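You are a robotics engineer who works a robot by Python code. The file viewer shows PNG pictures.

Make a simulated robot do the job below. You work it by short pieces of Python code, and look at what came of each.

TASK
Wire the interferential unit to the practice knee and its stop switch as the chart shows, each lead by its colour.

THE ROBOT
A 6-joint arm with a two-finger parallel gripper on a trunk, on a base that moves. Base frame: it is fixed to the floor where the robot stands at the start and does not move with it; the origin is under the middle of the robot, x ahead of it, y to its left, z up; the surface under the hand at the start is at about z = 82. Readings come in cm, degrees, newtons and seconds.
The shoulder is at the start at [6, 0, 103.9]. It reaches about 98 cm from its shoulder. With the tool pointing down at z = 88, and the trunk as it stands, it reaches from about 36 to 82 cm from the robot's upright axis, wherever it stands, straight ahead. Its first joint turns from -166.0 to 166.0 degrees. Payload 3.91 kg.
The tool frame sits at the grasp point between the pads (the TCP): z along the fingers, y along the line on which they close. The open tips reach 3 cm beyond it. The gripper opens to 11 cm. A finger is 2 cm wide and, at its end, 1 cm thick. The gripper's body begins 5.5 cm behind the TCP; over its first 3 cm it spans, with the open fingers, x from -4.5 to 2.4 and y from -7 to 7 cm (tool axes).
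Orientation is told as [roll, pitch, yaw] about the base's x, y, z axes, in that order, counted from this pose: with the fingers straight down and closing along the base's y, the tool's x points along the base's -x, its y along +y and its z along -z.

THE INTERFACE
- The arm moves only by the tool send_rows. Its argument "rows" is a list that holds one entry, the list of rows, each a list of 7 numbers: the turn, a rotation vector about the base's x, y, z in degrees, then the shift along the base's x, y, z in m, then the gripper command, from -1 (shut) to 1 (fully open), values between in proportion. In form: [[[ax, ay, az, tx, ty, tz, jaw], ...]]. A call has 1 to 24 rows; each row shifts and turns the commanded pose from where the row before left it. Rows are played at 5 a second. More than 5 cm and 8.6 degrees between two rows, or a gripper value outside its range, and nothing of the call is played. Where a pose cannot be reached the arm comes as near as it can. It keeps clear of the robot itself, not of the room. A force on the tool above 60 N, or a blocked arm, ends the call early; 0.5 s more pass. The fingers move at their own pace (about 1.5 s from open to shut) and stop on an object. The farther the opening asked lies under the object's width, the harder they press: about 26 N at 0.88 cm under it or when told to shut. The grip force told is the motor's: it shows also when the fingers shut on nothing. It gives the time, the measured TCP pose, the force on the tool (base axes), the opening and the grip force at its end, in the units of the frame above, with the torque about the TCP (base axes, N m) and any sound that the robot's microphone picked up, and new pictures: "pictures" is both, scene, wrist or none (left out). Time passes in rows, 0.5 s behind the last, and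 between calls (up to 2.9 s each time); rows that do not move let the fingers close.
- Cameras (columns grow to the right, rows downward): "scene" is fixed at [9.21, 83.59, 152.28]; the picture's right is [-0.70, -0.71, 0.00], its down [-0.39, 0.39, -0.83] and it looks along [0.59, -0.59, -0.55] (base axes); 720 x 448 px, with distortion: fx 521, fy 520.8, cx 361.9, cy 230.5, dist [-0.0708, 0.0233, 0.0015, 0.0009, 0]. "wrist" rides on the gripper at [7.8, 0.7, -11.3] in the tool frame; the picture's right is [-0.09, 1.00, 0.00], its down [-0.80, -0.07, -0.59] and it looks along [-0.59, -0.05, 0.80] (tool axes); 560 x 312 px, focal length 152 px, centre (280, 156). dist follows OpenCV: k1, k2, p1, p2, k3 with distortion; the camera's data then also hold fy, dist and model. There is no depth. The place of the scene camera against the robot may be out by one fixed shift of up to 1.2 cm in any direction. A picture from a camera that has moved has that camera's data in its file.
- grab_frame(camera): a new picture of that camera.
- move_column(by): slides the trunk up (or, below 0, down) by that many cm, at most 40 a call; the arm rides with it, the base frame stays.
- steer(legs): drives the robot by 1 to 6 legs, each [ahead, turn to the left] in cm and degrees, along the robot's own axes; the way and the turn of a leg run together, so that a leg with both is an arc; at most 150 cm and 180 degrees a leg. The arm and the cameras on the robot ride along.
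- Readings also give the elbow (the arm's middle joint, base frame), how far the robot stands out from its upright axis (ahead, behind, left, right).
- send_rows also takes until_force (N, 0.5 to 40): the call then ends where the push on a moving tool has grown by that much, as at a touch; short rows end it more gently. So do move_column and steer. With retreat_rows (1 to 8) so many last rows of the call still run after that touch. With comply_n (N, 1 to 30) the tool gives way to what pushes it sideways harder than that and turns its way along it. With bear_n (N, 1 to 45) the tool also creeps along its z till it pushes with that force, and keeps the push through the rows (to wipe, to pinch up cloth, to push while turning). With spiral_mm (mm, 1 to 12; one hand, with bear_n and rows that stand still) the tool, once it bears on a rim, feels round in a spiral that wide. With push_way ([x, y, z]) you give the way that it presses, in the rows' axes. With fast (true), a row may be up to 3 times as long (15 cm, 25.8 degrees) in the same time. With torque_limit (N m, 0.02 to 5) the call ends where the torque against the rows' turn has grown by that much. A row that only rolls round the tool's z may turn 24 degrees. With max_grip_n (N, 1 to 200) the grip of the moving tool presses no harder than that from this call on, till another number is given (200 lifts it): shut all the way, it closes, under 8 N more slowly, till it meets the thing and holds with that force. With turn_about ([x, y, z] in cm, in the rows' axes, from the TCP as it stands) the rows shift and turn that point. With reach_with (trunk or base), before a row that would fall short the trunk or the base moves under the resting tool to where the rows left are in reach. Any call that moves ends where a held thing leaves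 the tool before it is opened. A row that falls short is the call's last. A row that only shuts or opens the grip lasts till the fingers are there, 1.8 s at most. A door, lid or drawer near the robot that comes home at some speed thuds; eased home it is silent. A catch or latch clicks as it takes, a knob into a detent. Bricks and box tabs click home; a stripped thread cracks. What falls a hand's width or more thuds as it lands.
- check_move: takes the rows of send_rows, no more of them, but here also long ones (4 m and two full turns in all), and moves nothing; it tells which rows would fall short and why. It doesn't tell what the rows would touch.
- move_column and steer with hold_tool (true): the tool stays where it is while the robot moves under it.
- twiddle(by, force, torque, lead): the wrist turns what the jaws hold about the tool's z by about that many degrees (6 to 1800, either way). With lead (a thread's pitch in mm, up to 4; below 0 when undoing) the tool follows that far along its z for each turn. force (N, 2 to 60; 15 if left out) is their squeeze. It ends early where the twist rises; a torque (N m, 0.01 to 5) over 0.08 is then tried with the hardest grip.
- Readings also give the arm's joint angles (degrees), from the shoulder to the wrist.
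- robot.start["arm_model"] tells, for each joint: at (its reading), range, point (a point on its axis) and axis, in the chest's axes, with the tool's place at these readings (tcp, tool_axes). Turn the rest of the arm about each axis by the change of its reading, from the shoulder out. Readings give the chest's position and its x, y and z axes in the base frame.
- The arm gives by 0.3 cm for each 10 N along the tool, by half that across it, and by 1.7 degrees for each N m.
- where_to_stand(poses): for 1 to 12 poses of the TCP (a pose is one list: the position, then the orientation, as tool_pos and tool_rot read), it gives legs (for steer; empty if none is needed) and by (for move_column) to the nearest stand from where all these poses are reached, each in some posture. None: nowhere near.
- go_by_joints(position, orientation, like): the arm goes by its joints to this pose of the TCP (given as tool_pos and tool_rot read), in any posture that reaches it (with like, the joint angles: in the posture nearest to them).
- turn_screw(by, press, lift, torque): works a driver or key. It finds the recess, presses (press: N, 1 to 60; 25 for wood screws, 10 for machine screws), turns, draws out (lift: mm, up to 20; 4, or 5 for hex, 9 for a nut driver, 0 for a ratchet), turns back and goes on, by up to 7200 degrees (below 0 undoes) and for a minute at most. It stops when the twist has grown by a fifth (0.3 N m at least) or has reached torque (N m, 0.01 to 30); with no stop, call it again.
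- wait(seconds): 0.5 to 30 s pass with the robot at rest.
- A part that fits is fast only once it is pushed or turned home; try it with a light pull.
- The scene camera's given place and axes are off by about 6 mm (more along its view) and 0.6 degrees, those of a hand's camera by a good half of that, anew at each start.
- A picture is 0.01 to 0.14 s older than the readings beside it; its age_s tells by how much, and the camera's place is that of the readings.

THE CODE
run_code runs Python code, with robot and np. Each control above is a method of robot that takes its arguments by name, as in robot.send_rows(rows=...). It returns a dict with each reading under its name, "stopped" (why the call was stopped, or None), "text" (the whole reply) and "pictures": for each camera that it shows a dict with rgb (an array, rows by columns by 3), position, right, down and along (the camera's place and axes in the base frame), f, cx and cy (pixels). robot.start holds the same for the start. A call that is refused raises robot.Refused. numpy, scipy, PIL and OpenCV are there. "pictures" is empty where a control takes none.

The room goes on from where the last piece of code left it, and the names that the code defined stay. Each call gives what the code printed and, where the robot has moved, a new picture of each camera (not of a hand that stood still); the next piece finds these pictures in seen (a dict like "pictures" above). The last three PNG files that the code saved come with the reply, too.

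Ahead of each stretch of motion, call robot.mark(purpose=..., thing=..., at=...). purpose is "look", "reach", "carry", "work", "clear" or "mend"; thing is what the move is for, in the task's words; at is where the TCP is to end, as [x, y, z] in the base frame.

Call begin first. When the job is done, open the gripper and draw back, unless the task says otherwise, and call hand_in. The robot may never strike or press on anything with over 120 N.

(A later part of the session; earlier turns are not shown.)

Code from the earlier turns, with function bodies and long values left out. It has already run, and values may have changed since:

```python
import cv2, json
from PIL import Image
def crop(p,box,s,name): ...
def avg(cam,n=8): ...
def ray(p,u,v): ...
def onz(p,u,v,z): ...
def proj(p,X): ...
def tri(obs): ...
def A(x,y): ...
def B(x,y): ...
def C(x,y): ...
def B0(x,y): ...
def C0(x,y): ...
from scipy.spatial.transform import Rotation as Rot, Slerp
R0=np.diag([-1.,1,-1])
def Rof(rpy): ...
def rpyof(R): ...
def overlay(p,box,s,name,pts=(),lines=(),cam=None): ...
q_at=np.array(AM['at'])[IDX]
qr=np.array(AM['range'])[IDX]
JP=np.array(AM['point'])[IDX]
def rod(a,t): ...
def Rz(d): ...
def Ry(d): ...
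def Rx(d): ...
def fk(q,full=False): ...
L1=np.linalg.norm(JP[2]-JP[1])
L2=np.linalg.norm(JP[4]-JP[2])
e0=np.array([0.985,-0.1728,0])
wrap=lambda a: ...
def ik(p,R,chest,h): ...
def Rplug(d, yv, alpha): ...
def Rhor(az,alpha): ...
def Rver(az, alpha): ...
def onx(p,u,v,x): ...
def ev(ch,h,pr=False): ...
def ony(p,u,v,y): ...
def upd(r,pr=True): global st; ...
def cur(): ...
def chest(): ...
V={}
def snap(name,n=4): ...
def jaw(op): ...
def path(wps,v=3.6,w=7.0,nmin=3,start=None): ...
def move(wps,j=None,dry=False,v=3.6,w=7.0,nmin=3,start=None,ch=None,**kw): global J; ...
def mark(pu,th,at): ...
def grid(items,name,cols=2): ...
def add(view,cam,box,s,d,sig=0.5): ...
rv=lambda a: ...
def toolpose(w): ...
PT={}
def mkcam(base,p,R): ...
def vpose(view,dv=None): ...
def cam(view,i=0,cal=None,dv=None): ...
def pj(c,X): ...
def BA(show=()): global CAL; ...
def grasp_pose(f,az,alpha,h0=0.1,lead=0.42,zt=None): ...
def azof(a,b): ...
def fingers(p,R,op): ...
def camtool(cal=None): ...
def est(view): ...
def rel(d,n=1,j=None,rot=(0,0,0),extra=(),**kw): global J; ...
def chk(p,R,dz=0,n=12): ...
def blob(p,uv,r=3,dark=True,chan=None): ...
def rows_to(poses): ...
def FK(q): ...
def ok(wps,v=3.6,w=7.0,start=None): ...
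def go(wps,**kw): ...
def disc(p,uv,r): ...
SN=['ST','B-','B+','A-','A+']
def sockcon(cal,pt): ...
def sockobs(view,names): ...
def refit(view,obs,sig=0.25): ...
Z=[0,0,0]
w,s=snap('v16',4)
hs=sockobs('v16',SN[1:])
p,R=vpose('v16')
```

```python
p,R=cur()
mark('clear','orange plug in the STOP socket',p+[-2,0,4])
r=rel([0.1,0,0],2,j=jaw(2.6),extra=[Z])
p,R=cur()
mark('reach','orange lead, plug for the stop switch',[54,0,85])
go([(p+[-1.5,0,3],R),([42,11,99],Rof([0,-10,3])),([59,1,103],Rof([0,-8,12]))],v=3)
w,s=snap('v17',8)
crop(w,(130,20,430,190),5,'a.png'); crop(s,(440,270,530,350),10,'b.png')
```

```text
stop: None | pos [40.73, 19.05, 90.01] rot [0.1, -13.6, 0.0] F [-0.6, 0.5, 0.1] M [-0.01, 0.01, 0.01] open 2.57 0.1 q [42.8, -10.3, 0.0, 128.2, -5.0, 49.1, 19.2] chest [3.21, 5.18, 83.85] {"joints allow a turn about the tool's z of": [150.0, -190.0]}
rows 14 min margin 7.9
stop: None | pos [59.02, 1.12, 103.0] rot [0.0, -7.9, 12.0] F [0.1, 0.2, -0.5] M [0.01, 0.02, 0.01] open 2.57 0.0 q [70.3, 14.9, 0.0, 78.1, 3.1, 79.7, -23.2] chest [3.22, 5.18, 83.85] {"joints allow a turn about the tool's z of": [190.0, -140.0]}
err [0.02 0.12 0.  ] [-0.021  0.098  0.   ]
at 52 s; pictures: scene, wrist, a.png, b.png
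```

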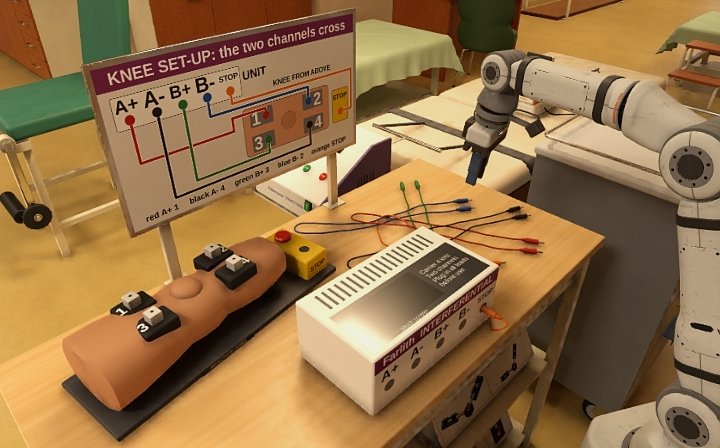

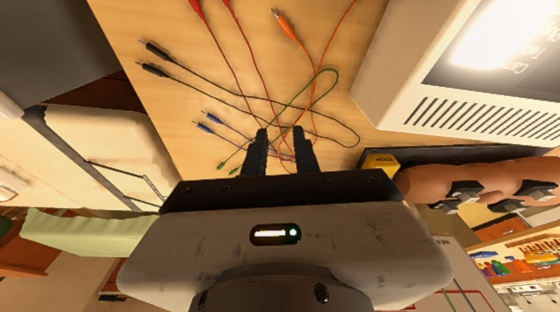

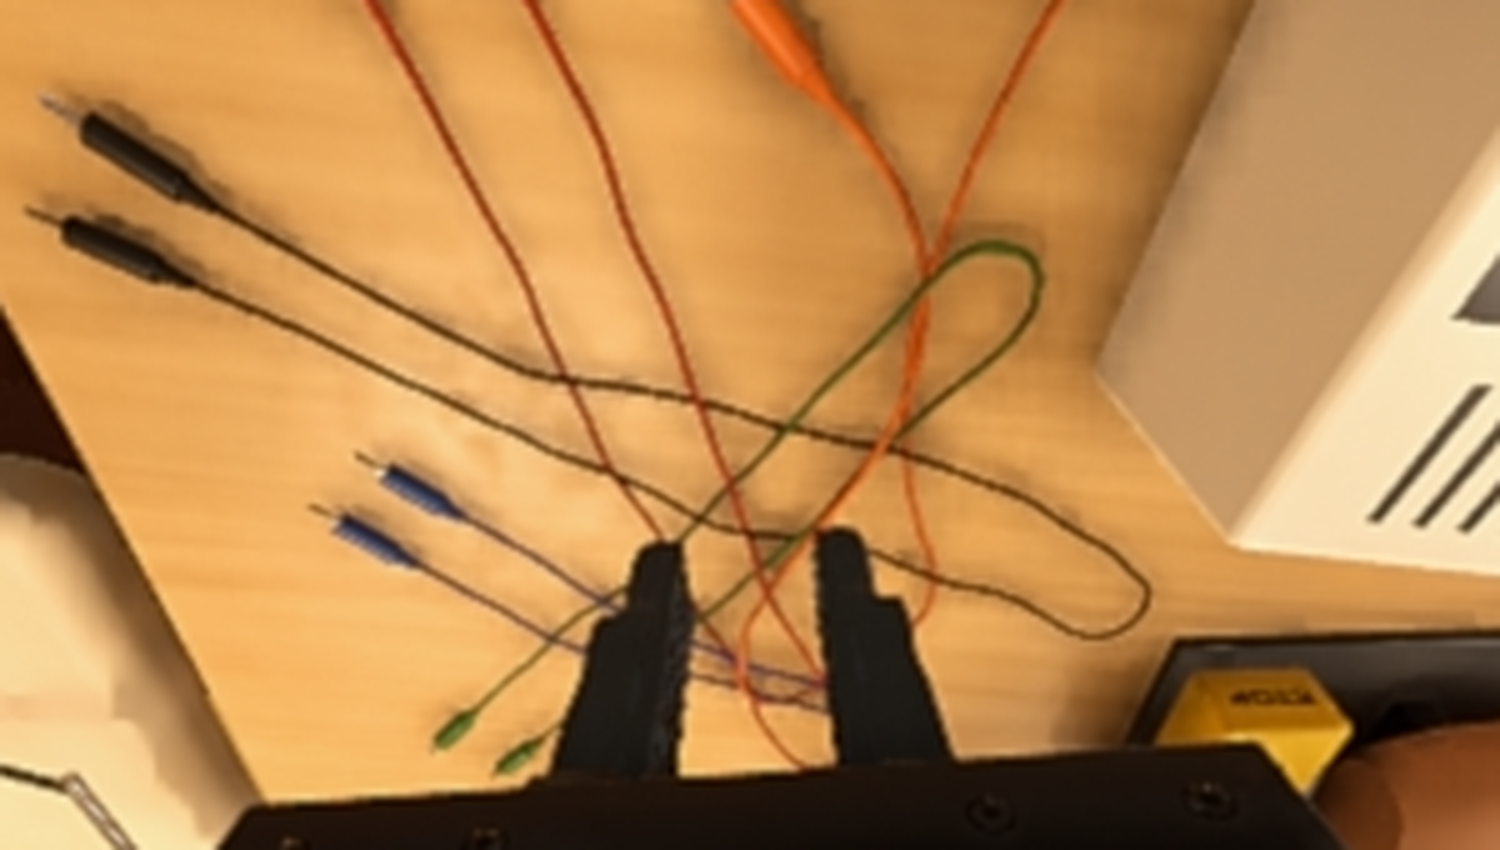

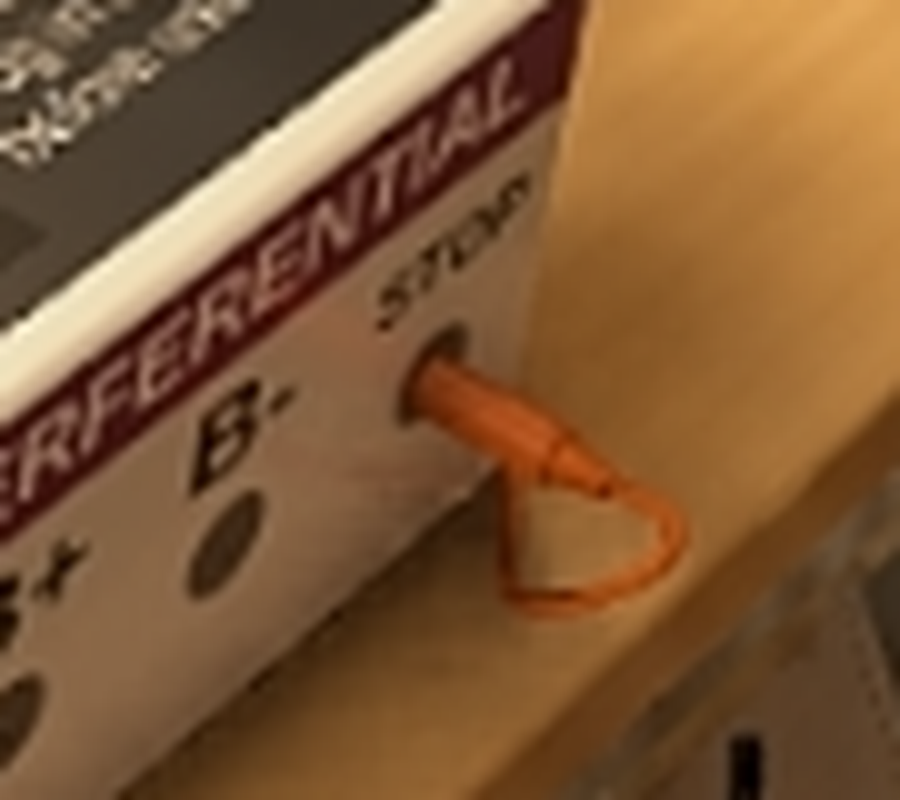

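```python
ZT=81.87; ZP=82.5
c=cam('v17')
t=onz(c,272,8.5,ZP); r_=onz(c,130+826/5,20+95/5,ZP); print(t,r_,azof(r_,t),np.linalg.norm(t-r_))
c16=cam('v16'); t2=onz(c16,80+716/8,120+332/8,ZP); f2=onz(c16,80+787/8,120+349/8,ZP); r2=onz(c16,80+960/8,120+393/8,ZP); print(t2,f2,r2,azof(r2,t2))
print(tri([(c,130+1200/5,20+672/5),(cam('v0',1),280+234/5,210+197/5)]),tri([(c,130+1310/5,20+670/5),(cam('v0',1),280+135/5,210+350/5)]),tri([(c,130+1352/5,20+724/5),(cam('v0',1),280+133/5,210+262/5)]))
print([onz(cam('v0',1),280+121/5,210+194/5,z) for z in (87,87.5,88)], [PT[k] for k in ('e1','e2','e3','e4')])
crop(w,(250,0,350,120),10,'a.png')
az=azof(r2,t2); p,R=grasp_pose(f2,az,45); c_,h=chest(); print(p,ik(p,R,c_,h))
for a in (20,35,50,65,80):
    R=Rver(a,45); print(a,ik(np.array([79.6,30.5,92])-2.5*R[:,2],R,c_,h))
```

```text
[49.941 -0.917 82.5  ] [53.016  3.102 82.5  ] -127.42168264047488 5.061024314334191
[49.92  -1.022 82.5  ] [50.678  0.125 82.5  ] [52.759  3.069 82.5  ] -124.75193439823154
(array([75.176, 27.029, 85.746]), [np.float64(1.390358865606724), np.float64(1.3903588656067238)]) (array([74.478, 34.12 , 83.497]), [np.float64(0.004322988999445248), np.float64(0.004322988999417525)]) (array([74.402, 33.887, 87.763]), [np.float64(0.14417269269265004), np.float64(0.144172692692647)])
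[array([79.31 , 30.617, 87.   ]), array([78.762, 31.03 , 87.5  ]), array([78.214, 31.444, 88.   ])] [array([79.604, 66.133, 95.574]), array([82.119, 49.344, 95.604]), array([73.629, 65.218, 95.643]), array([76.28 , 48.521, 95.583])]
[52.53   2.794 84.798] (array([ 54.934,  28.143,  96.754, -33.19 ,  87.875, -39.417]), np.float64(27.124562732685234))
20 (array([ 45.394,  30.533,  77.952,   9.214,  26.967, -12.402]), np.float64(38.183272582492506))
35 (array([ 49.278,  32.258,  75.086,  31.501,  34.552, -44.858]), np.float64(35.057827092532776))
50 (array([ 52.526,  36.075,  68.601,  41.101,  47.218, -64.072]), np.float64(28.441957973403603))
65 (array([ 54.846,  42.061,  58.059,  44.076,  62.053, -75.568]), np.float64(19.083630407690222))
80 (array([ 56.145,  51.135,  41.267,  44.519,  78.882, -82.177]), np.float64(7.917028455093757))
at 52 s; pictures: a.png
```

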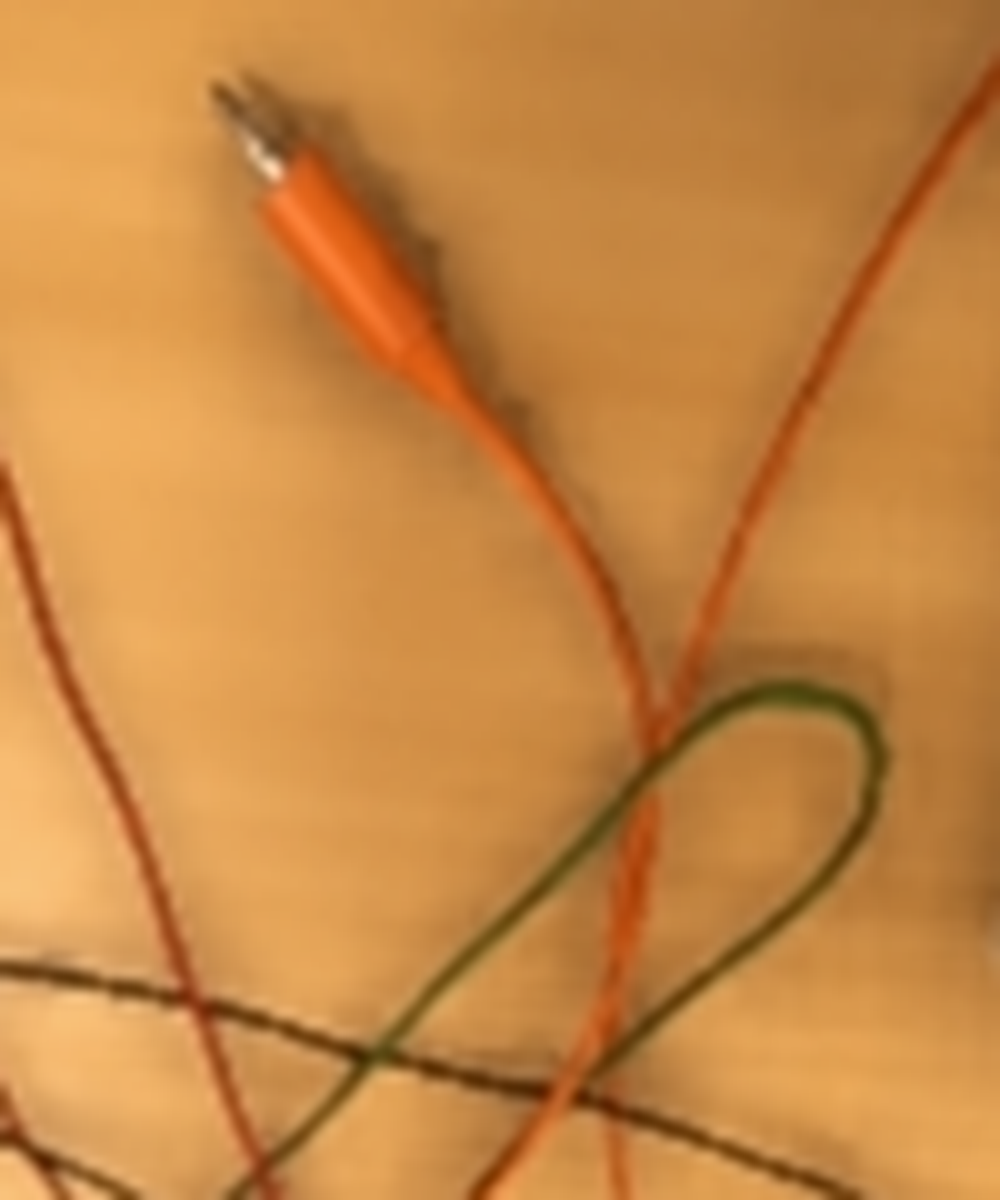

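```python
def boxpts(lo,hi,n=4):
    return np.array(np.meshgrid(*[np.linspace(a,b,n) for a,b in zip(lo,hi)])).reshape(3,-1).T
HB=np.vstack([boxpts((-2.4,-6,-9),(2.4,6,-5.5),5),boxpts((-4.5,-3.5,-10),(0,3.5,-5.8))])
def spheres(p,R,ch=None):
    c,h=chest(); c=c if ch is None else ch
    out=[(p+R@a,0,'body') for a in HB]+[(p+R@[0,0,-z],4.0,'neck') for z in (11.5,13,15,17)]+[(p+R@[0,0,-20.5],5.0,'wrist'),(p+R@[8.7,0.7,-12.4],2.6,'cam')]
    q,m=ik(p,R,c,h)
    if q is not None:
        P=[c+Rz(h)@a for a in fk(q,True)[2]]
        out+=[(P[3]+(P[4]-P[3])*t,5-t,'fore') for t in np.linspace(0,1,8)]+[(P[1]+(P[2]-P[1])*t,6.5,'upper') for t in np.linspace(0.3,1,8)]
    return out
OBST={'unit':((42.85,15.6,81),(60.8,47.4,94.75)),'table':((39,-27.4,78),(97,90,81.87)),'chart':((92,2.5,96),(96,60.5,131)),'post':((92.5,7.5,81),(96,11,100)),'switch':((73.5,27.5,81),(86,35,87.8)),'knee':((70.5,35,81),(85,79,93.5)),'cart':((20,-90,0),(68,-36,99))}
def clear(p,R,ch=None):
    sp=spheres(np.array(p,float),R,ch); X=np.array([a[0] for a in sp]); rr=np.array([a[1] for a in sp]); o={}
    for k,(lo,hi) in OBST.items():
        d=np.linalg.norm(np.maximum(0,np.maximum(lo-X,X-hi)),axis=1)-rr; i=d.argmin()
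        if d[i]<6: o[k]=(round(float(d[i]),1),sp[i][2])
    return o
def pclear(wps,start=None,ch=None):
    PP,RR_,_,_=path(wps,start=start); o={}
    for a,b in zip(PP,RR_):
        for k,v in clear(a,b,ch).items():
            if k not in o or v[0]<o[k][0]: o[k]=v
    return o
p,R=cur(); cs=cam('v17',1); im=np.array(Image.fromarray(s['rgb']).crop((430,30,720,250)).resize((1160,880),Image.BICUBIC))
for X,r_,n in spheres(p,R):
    uv=(pj(cs,X)-[430,30])*4; cv2.circle(im,tuple(int(a) for a in uv),max(1,int(4*521*r_/((X-cs['position'])@cs['along']))),(0,255,255),1)
Image.fromarray(im).save('a.png')
t=onz(c,250+21.4,8.5,ZP); f=onz(c,250+28.6,18.2,ZP); r_=onz(c,250+45.9,40.2,ZP); az=azof(r_,t); print(t,f,r_,az)
for al in (45,50,55,60):
    print(al,clear(*grasp_pose(f,az,al)))
    for a in (40,50,60):
        R=Rver(a,al); print('  ',a,clear(np.array([78.5,31.2,89.5])-2.5*R[:,2],R))
```

```text
[49.952 -1.003 82.5  ] [50.863  0.154 82.5  ] [53.156  3.245 82.5  ] -127.02630501140337
45 {'unit': (-0.2, 'wrist'), 'table': (3.8, 'body')}
   40 {'unit': (1.9, 'cam'), 'switch': (5.8, 'body'), 'knee': (3.3, 'body')}
   50 {'unit': (3.8, 'cam'), 'switch': (6.0, 'body'), 'knee': (4.4, 'body')}
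   60 {'switch': (5.9, 'body'), 'knee': (5.4, 'body')}
50 {'unit': (1.3, 'neck'), 'table': (4.6, 'body')}
   40 {'unit': (1.6, 'cam'), 'switch': (5.2, 'body'), 'knee': (3.4, 'body')}
   50 {'unit': (3.6, 'cam'), 'switch': (5.5, 'body'), 'knee': (4.5, 'body')}
   60 {'unit': (6.0, 'cam'), 'switch': (5.4, 'body'), 'knee': (5.6, 'body')}
55 {'unit': (2.7, 'neck'), 'table': (5.3, 'body')}
   40 {'unit': (1.5, 'cam'), 'switch': (4.7, 'body'), 'knee': (3.4, 'body')}
   50 {'unit': (3.5, 'cam'), 'switch': (4.9, 'body'), 'knee': (4.7, 'body')}
   60 {'unit': (5.9, 'cam'), 'switch': (4.9, 'body'), 'knee': (5.9, 'body')}
60 {'unit': (4.0, 'neck'), 'table': (6.0, 'body')}
   40 {'unit': (1.4, 'cam'), 'table': (4.9, 'cam'), 'switch': (4.1, 'body'), 'knee': (3.5, 'body')}
   50 {'unit': (2.9, 'wrist'), 'table': (4.9, 'cam'), 'switch': (4.4, 'body'), 'knee': (4.8, 'body')}
   60 {'unit': (5.0, 'fore'), 'table': (4.9, 'cam'), 'switch': (4.4, 'body')}
at 52 s; pictures: a.png
```

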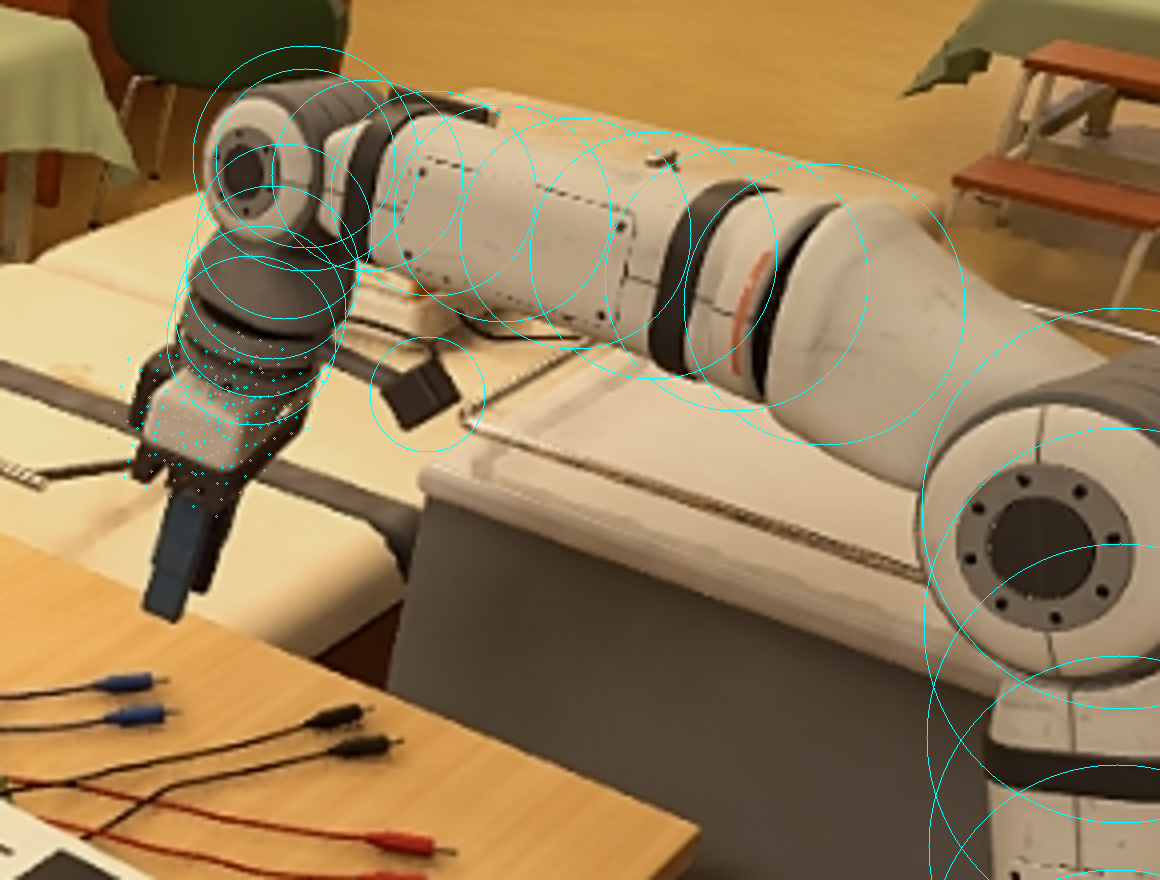

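```python
p,R=grasp_pose(f,az,55); mark('reach','orange lead, plug for the stop switch',p)
wps=[(p+[0,0,2.5],R)]; print(pclear(wps))
go(wps,start=est('v17'),v=3); w,s=snap('v18',6); c=cam('v18')
overlay(w,(240,70,330,170),11,'a.png',pts=[t,f,r_],lines=fingers(*vpose('v18'),2.57),cam=c)
```

```text
{'unit': (3.5, 'body')}
rows 11 min margin 29.9
stop: None | pos [52.58, 2.29, 87.55] rot [0.2, 34.7, 53.1] F [-0.2, -0.3, 0.4] M [0.0, 0.06, 0.02] open 2.57 0.0 q [57.9, 23.3, 0.0, 95.8, -26.5, 84.9, -43.4] chest [3.23, 5.18, 83.85] {"joints allow a turn about the tool's z of": [210.0, -120.0]}
err [-0.065 -0.227  0.049] [ 0.338 -0.049  0.012]
at 55 s; pictures: scene, wrist, a.png
```

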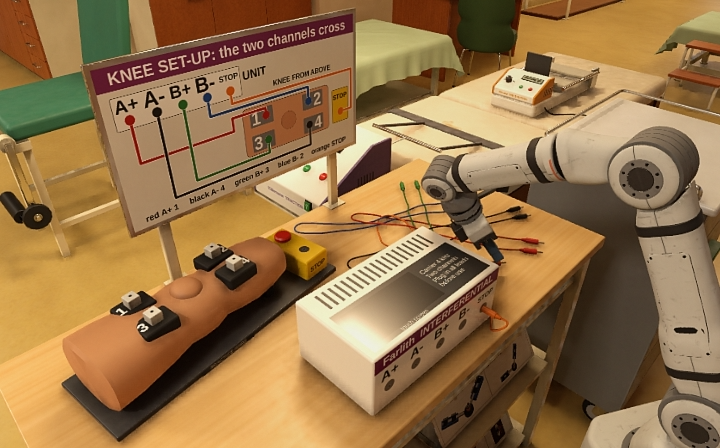

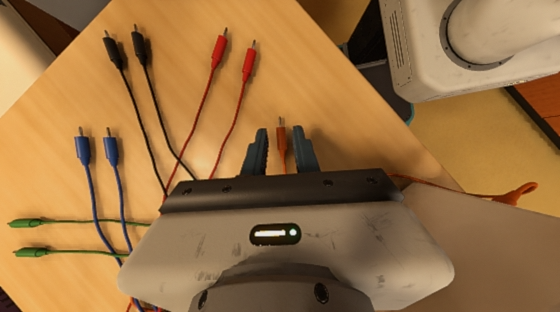

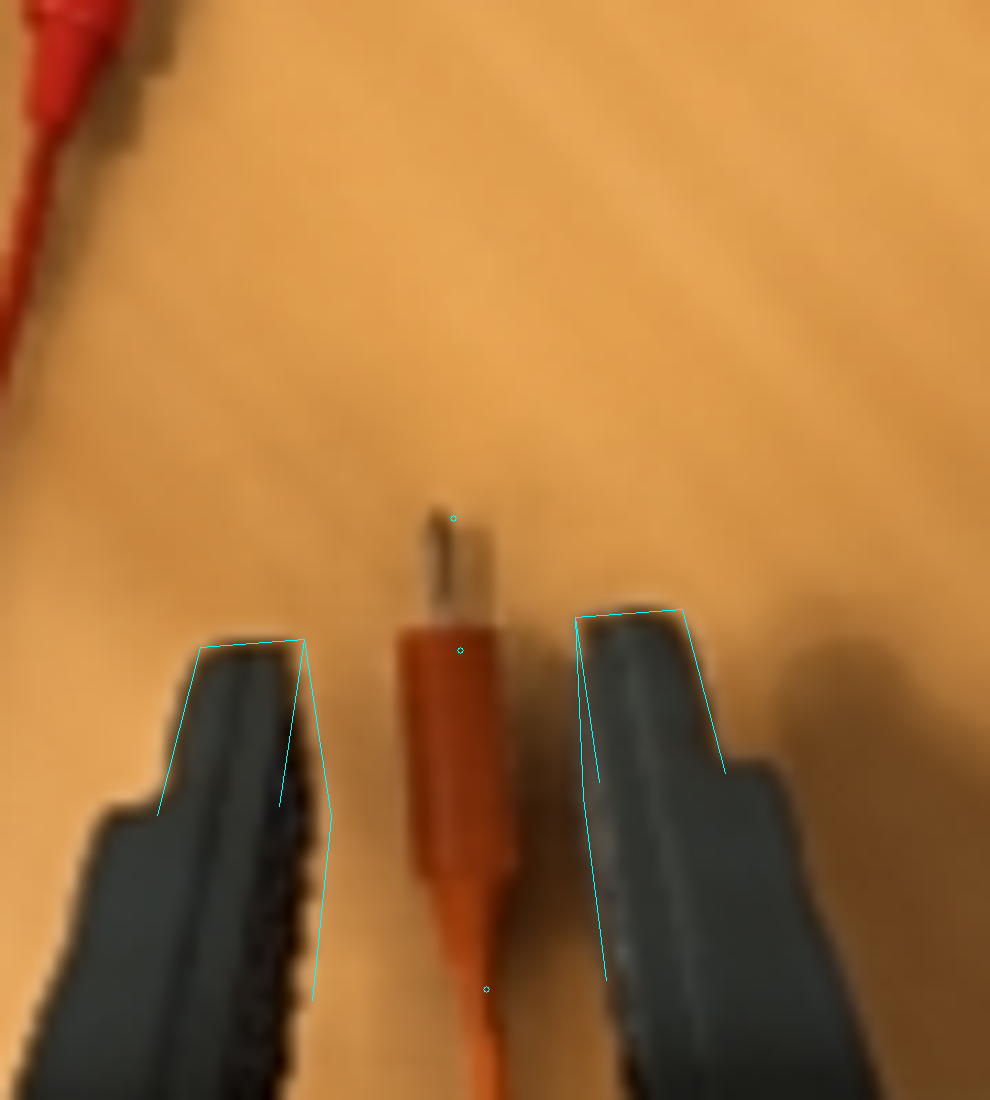

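```python
def loc(view,box,s,t,f,r,z=None,i=0):
    c=cam(view,i); o=[onz(c,box[0]+a[0]/s,box[1]+a[1]/s,ZP if z is None else z) for a in (t,f,r)]
    print('t,f,r',*o,'az',azof(o[2],o[0]),'len',np.linalg.norm(o[0]-o[1]),np.linalg.norm(o[0]-o[2])); return (*o,azof(o[2],o[0]))
t,f,r_,az=loc('v18',(240,70),11,(440,507),(448,628),(474,978))
p,R=grasp_pose(f,az,55,h0=0.0)
move([(p+[0,0,0.35],R)],start=est('v18'),v=1.0)
r=rel([0,0,-0.7],8,until_force=2.5); print(p)
w,s=snap('v19',4); print(vpose('v19')[0])
r=rel([0,0,0],1,j=-1)
w2,s2=snap('v20',4); print(vpose('v20')[0])
grid([(w,(250,95,310,170),10),(w2,(250,95,310,170),10)],'a.png')
```

```text
t,f,r [49.977 -1.197 82.5  ] [50.801 -0.116 82.5  ] [53.18   3.062 82.5  ] az -126.94568582236826 len 1.359608484521262 5.3298200350581455
rows 5 min margin 30.3
stop: None | pos [52.6, 2.38, 85.12] rot [0.2, 35.2, 53.5] F [-0.3, -0.5, 0.1] M [0.01, 0.02, 0.02] open 2.57 0.1 q [57.7, 24.8, 0.0, 97.4, -27.0, 82.4, -42.3] chest [3.22, 5.18, 83.85] {"joints allow a turn about the tool's z of": [210.0, -130.0]}
err [ 0.02   0.13  -0.131] [-0.062  0.251  0.331]
stop: stopped in row 5: the force on the tool changed by as much as was asked; the commanded pose now lies on the row's line, as far along as the tool got | pos [52.59, 2.33, 85.02] rot [0.2, 35.2, 53.5] F [0.5, -0.3, 1.0] M [-0.01, -0.01, 0.0] open 2.57 0.0 q [57.7, 24.9, 0.0, 97.7, -27.1, 82.0, -42.1] chest [3.21, 5.18, 83.84] {"joints allow a turn about the tool's z of": [210.0, -130.0], 'stopped in row 5': "the force on the tool changed by as much as was asked; the commanded pose now lies on the row's line, as far along as the tool got"}
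[52.58   2.25  84.901]
[52.605  2.27  85.01 ]
stop: None | pos [52.61, 2.33, 85.02] rot [0.2, 35.2, 53.5] F [0.3, -0.4, 0.6] M [0.0, 0.0, 0.0] open 1.07 26.0 q [57.7, 24.9, 0.0, 97.6, -27.1, 82.0, -42.1] chest [3.22, 5.18, 83.85] {'mean force': [0.1, -0.26, 0.93], "joints allow a turn about the tool's z of": [210.0, -130.0]}
[52.621  2.27  85.01 ]
at 58 s; pictures: scene, wrist, a.png
```

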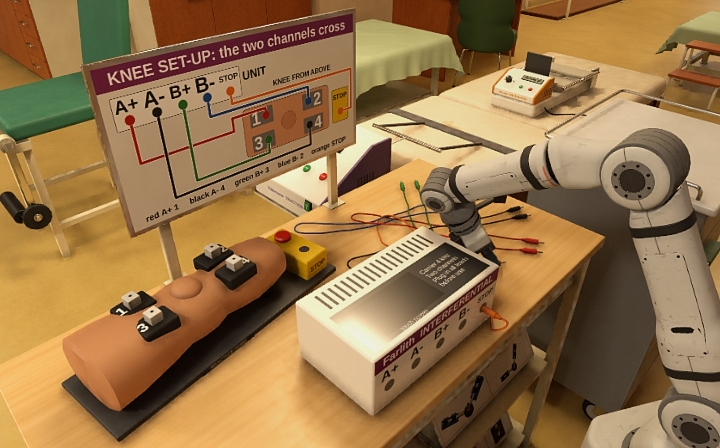

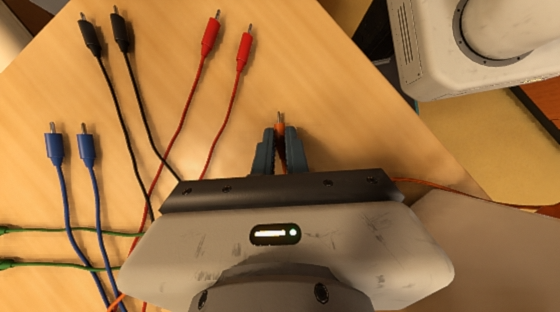

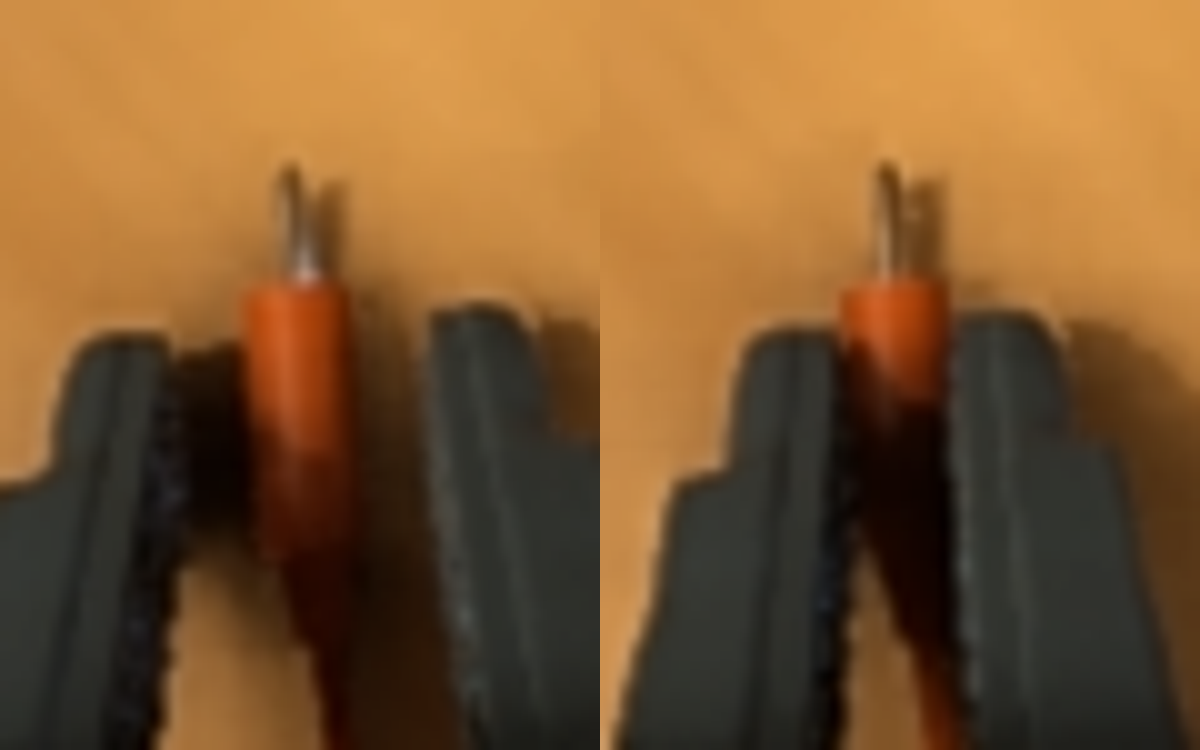

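```python
ZT=81.97; ZP=82.55
t,f,r_,az=loc('v20',(250,95),10,(286,160),(294,280),(328,640)); p20,R20=vpose('v20'); PT['@t2']=R20.T@(t-p20); print(PT['@t2'])
Rsw=Rver(57,55); sw=np.array([78.5,31.2,87.8]); pe=sw-Rsw@PT['@t2']; print(pe)
mark('carry','orange lead, plug for the stop switch',pe)
wps=[(p20+[0.3,-0.3,6],R20),([64,5,101],Rof([0,-5,55])),([73,19,101],Rof([0,-42,57]))]; print(pclear(wps))
go(wps,start=est('v20'),v=2.6,w=6); w,s=snap('v21',6)
crop(s,(270,130,560,290),5,'a.png'); crop(w,(180,20,420,180),5,'b.png')
```

```text
t,f,r [50.043 -1.257 82.55 ] [50.814 -0.228 82.55 ] [53.064  2.953 82.55 ] az -125.66201439886224 len 1.2861086528940366 5.18123731812146
[ 2.158 -0.04   4.525]
[77.122 29.151 92.163]
Traceback (most recent call last):
  File "code35", line 23, in pclear
    for k,v in clear(a,b,ch).items():
               ~~~~~^^^^^^^^
  File "code35", line 15, in clear
    sp=spheres(np.array(p,float),R,ch); X=np.array([a[0] for a in sp]); rr=np.array([a[1] for a in sp]); o={}
  File "code35", line 8, in spheres
    q,m=ik(p,R,c,h)
        ~~^^^^^^^^^
  File "code6", line 25, in ik
    q1=-az;q2=q_at[1]+s1-a1;q3=q_at[2]+(a1-a2)-(s1-s2)
                                                ~~^~~
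TypeError: unsupported operand type(s) for -: 'float' and 'dict'
at 58 s; pictures: none, as the robot has not moved
```

```python
_S1=np.degrees(np.arctan2((JP[2]-JP[1])[2],(JP[2]-JP[1])@e0)); _S2=np.degrees(np.arctan2((JP[4]-JP[2])[2],(JP[4]-JP[2])@e0))
def ik(p,R,chest,h):
    p=Rz(-h)@(np.array(p)-chest);R=Rz(-h)@R
    w=p-20.5*R[:,2]-JP[1]; az=np.degrees(np.arctan2(w[1],w[0])); D=np.linalg.norm(w)
    if D>L1+L2-0.01: return None,-(D-L1-L2)*3-10
    sl=np.degrees(np.arcsin(w[2]/D))
    a1=sl+np.degrees(np.arccos(np.clip((L1**2+D**2-L2**2)/(2*L1*D),-1,1))); a2=sl-np.degrees(np.arccos(np.clip((L2**2+D**2-L1**2)/(2*L2*D),-1,1)))
    q1=-az;q2=q_at[1]+_S1-a1;q3=q_at[2]+(a1-a2)-(_S1-_S2)
    F=Rz(az)@Ry(-(a2-_S2-8.34)); M=F.T@R@(Ry(-90)@R0).T
    q=np.array([q1,q2,q3,*Rot.from_matrix(M).as_euler('XYX',degrees=True)])
    return q,min(np.min(np.minimum(q-qr[:,0],qr[:,1]-q)),(L1+L2-D)*3)
print(pclear(wps))
go(wps,start=est('v20'),v=2.6,w=6); w,s=snap('v21',6)
crop(s,(270,130,560,290),5,'a.png'); crop(w,(180,20,420,180),5,'b.png')
```

```text
{'unit': (2.8, 'neck'), 'table': (5.3, 'body')}
rows 18 min margin 26.2
stop: stopped in row 5: the held thing left the tool; the commanded pose is now the measured one | pos [53.85, 1.97, 93.37] rot [0.0, 28.3, 53.5] F [-0.1, -0.6, 0.4] M [-0.02, 0.06, 0.0] open 0.0 20.5 q [59.7, 20.0, 0.0, 89.4, -22.5, 88.5, -49.6] chest [3.24, 5.19, 83.84] {"joints allow a turn about the tool's z of": [220.0, -120.0], 'stopped in row 5': 'the held thing left the tool; the commanded pose is now the measured one'}
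err [-19.15 -17.03  -7.63] [-57.77   40.076  -3.049]
at 60 s; pictures: scene, wrist, a.png, b.png
```

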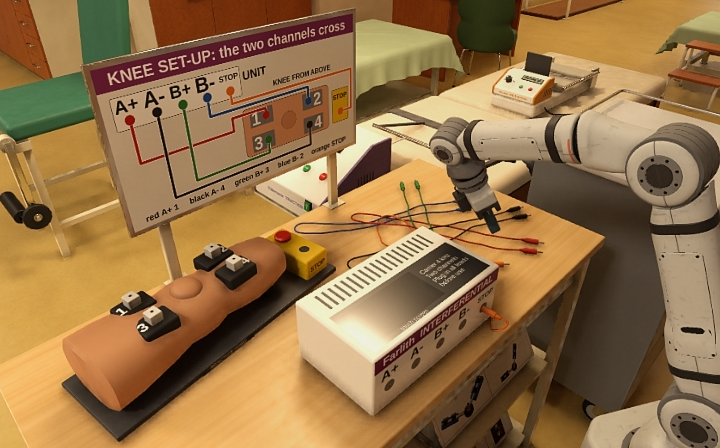

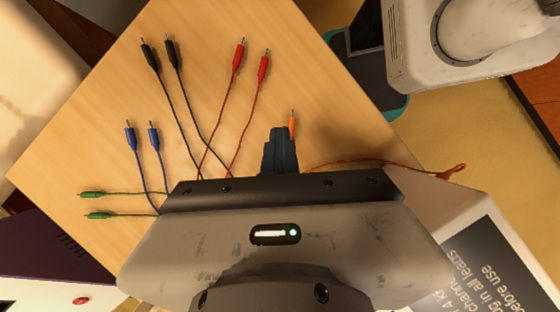

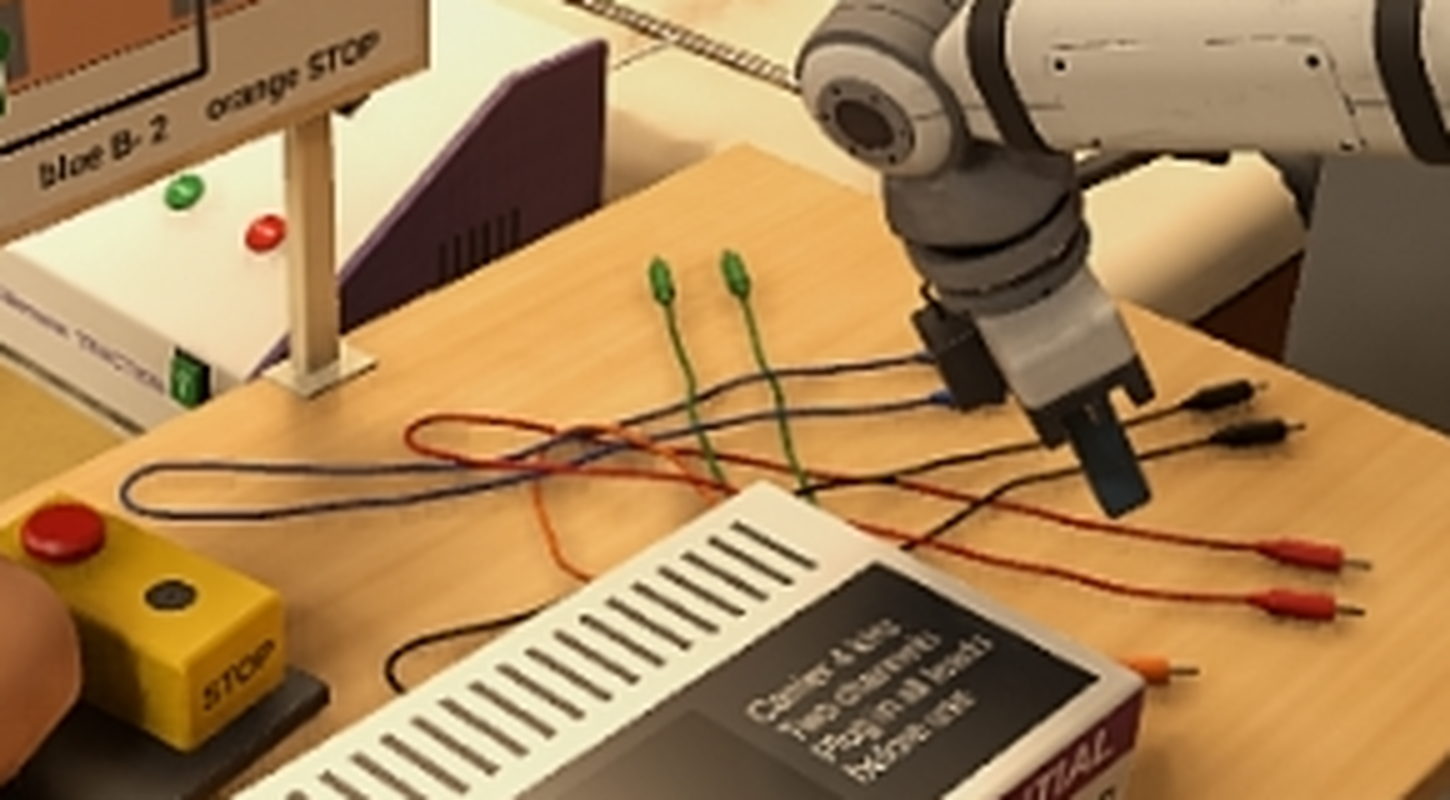

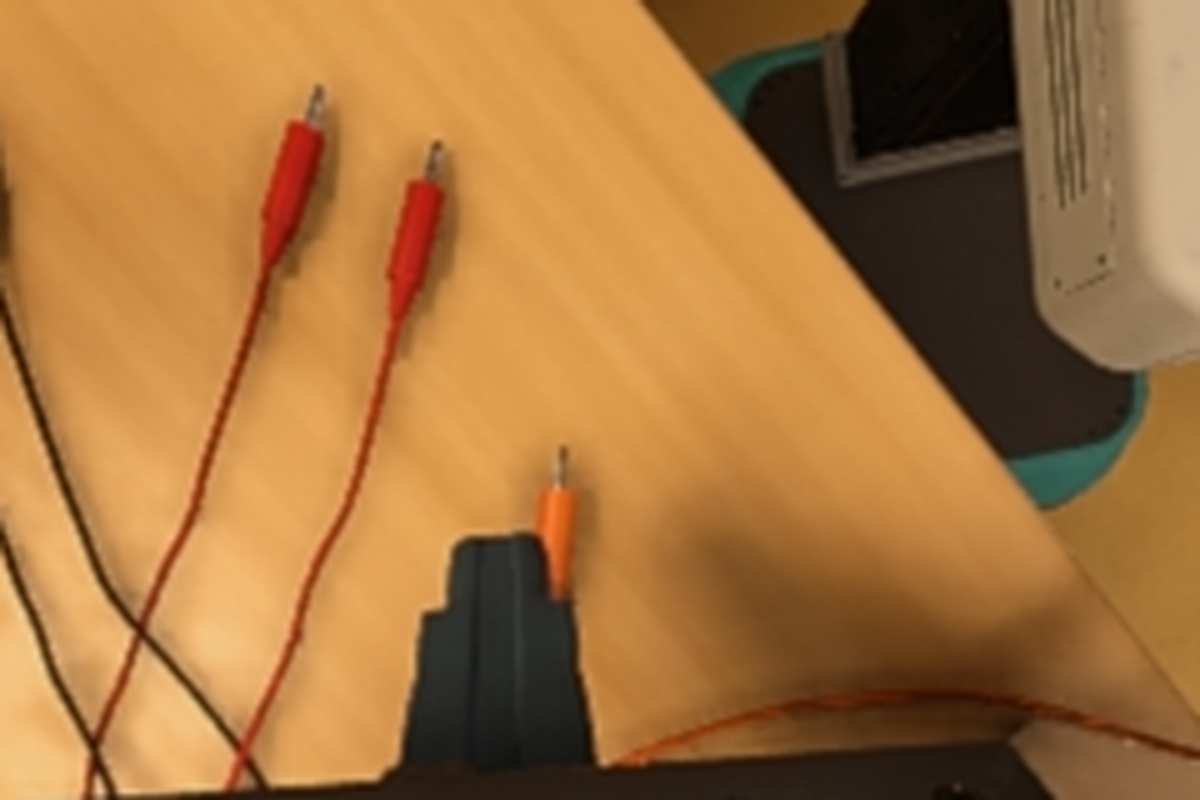

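```python
t,f,r_,az=loc('v21',(180,20),5,(563,446),(558,490),(548,615))
grid([(V['v21'][0],(260,95,320,170),10),(V['v21'][1],(470,195,520,245),14)],'a.png')
def gam(p,g=0.5): return {'rgb':(255*(p['rgb']/255.)**g).astype(np.uint8)}
grid([(gam(V['v3'][0]),(200,120,260,180),11),(gam(V['v3'][0]),(305,115,365,175),11),(gam(V['v2'][0]),(180,120,240,180),11),(gam(V['v2'][0]),(320,115,380,175),11)],'b.png')
p,R=vpose('v21'); overlay(V['v21'][1],(470,195,520,245),18,'c.png',lines=fingers(p,R,0),cam=cam('v21',1))
```

```text
t,f,r [49.103 -1.141 82.55 ] [50.093 -0.217 82.55 ] [52.896  2.586 82.55 ] az -135.4973475993835 len 1.3545866929945682 5.317777784461305
at 60 s; pictures: a.png, b.png, c.png
```

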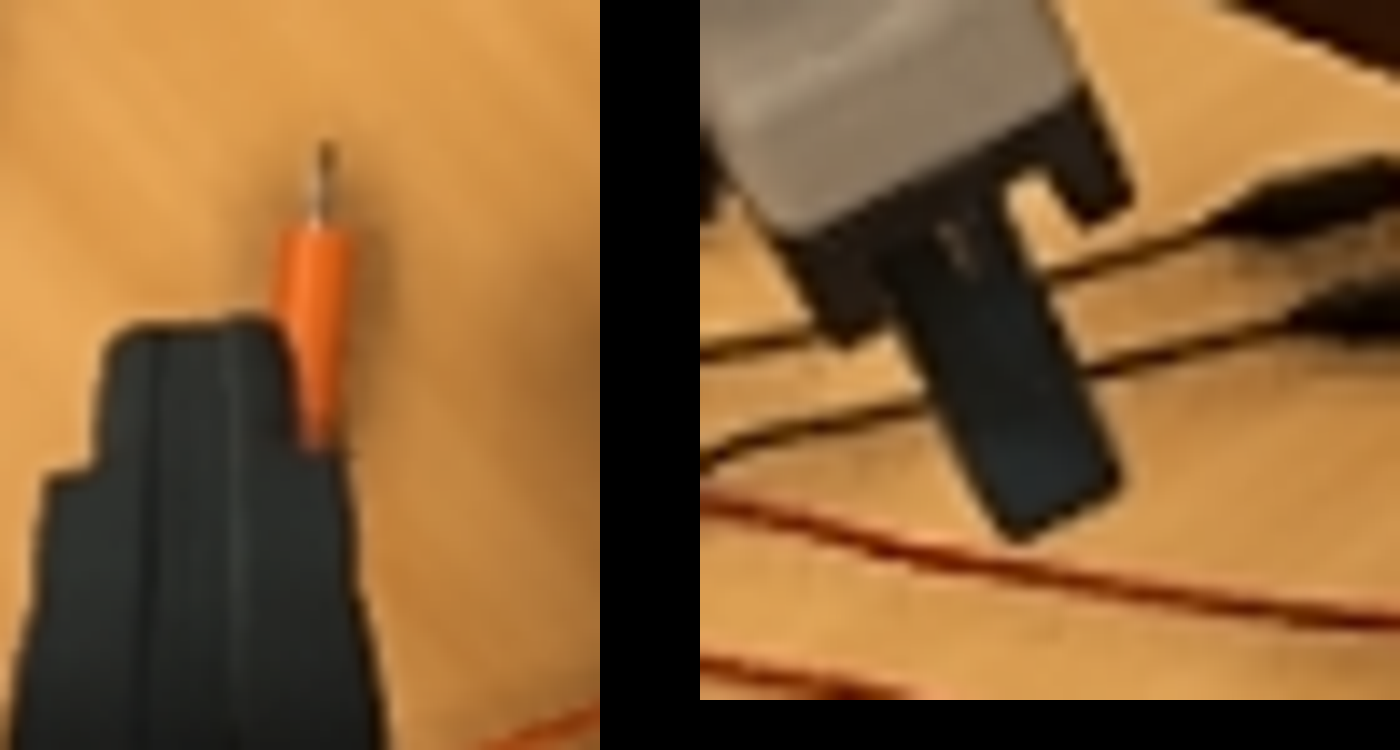

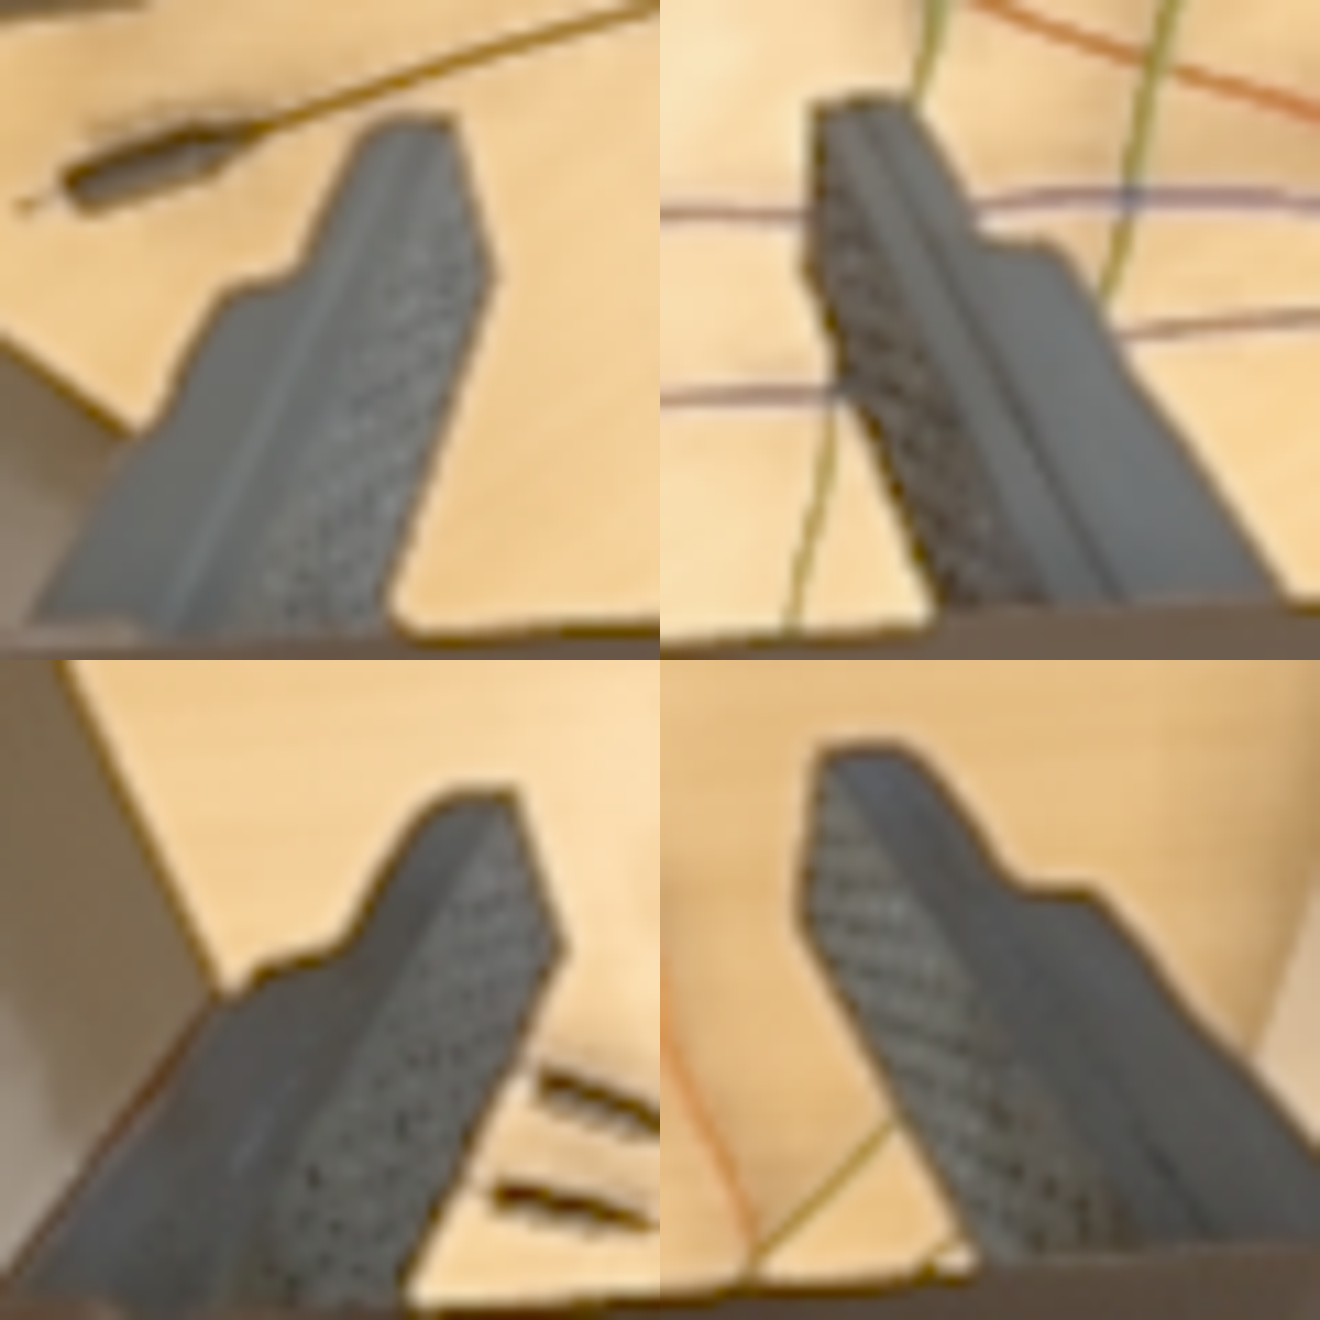

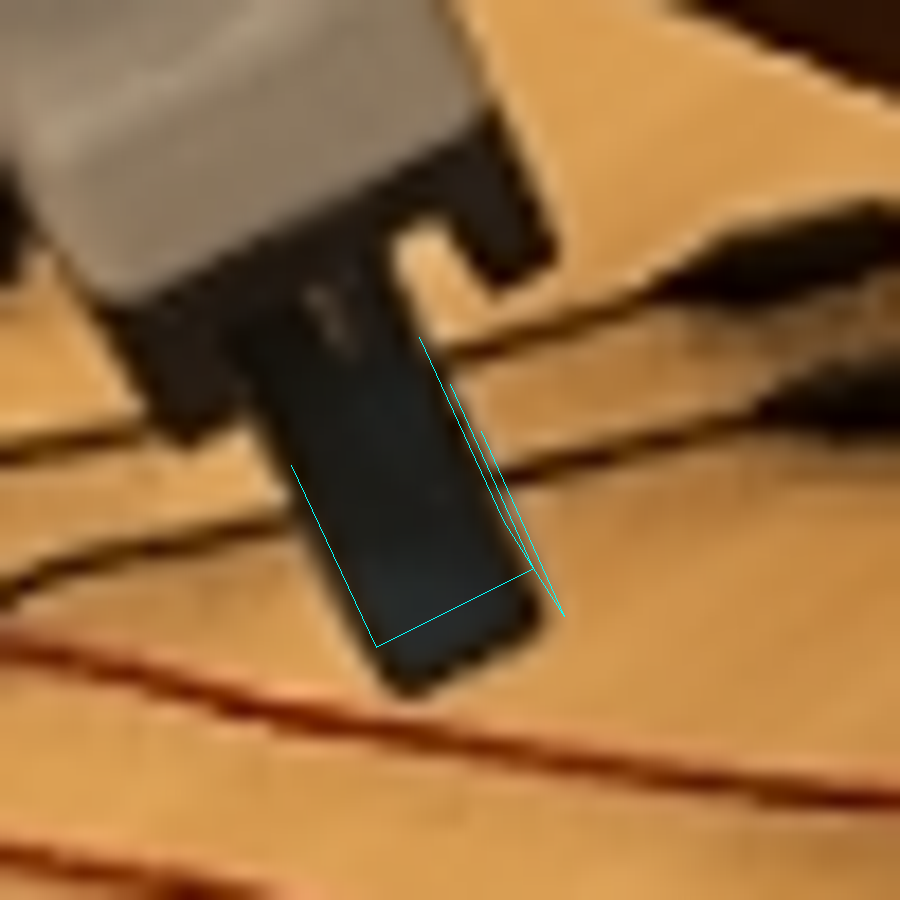

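```python
p,R=grasp_pose(f,az,58,h0=0.05,lead=0.2); print(clear(p,R))
mark('mend','orange lead, plug for the stop switch',p)
go([(p+[0,0,1.8],R)],start=est('v21'),v=2.0,j=jaw(2.6),nmin=6); w,s=snap('v22',4)
overlay(w,(240,70,330,170),11,'a.png',pts=[t,f,r_],lines=fingers(*vpose('v22'),2.57),cam=cam('v22'))
```

```text
{'unit': (4.9, 'body'), 'table': (5.8, 'body')}
rows 6 min margin 26.7
stop: None | pos [51.94, 1.68, 86.87] rot [0.2, 32.1, 44.5] F [-0.1, 0.4, 0.2] M [-0.01, 0.01, -0.04] open 2.63 0.0 q [60.4, 23.5, 0.0, 95.7, -22.2, 85.0, -38.6] chest [3.23, 5.17, 83.85] {"joints allow a turn about the tool's z of": [210.0, -130.0]}
err [-0.034  0.048 -0.024] [ 0.051  0.19  -0.109]
at 61 s; pictures: scene, wrist, a.png
```

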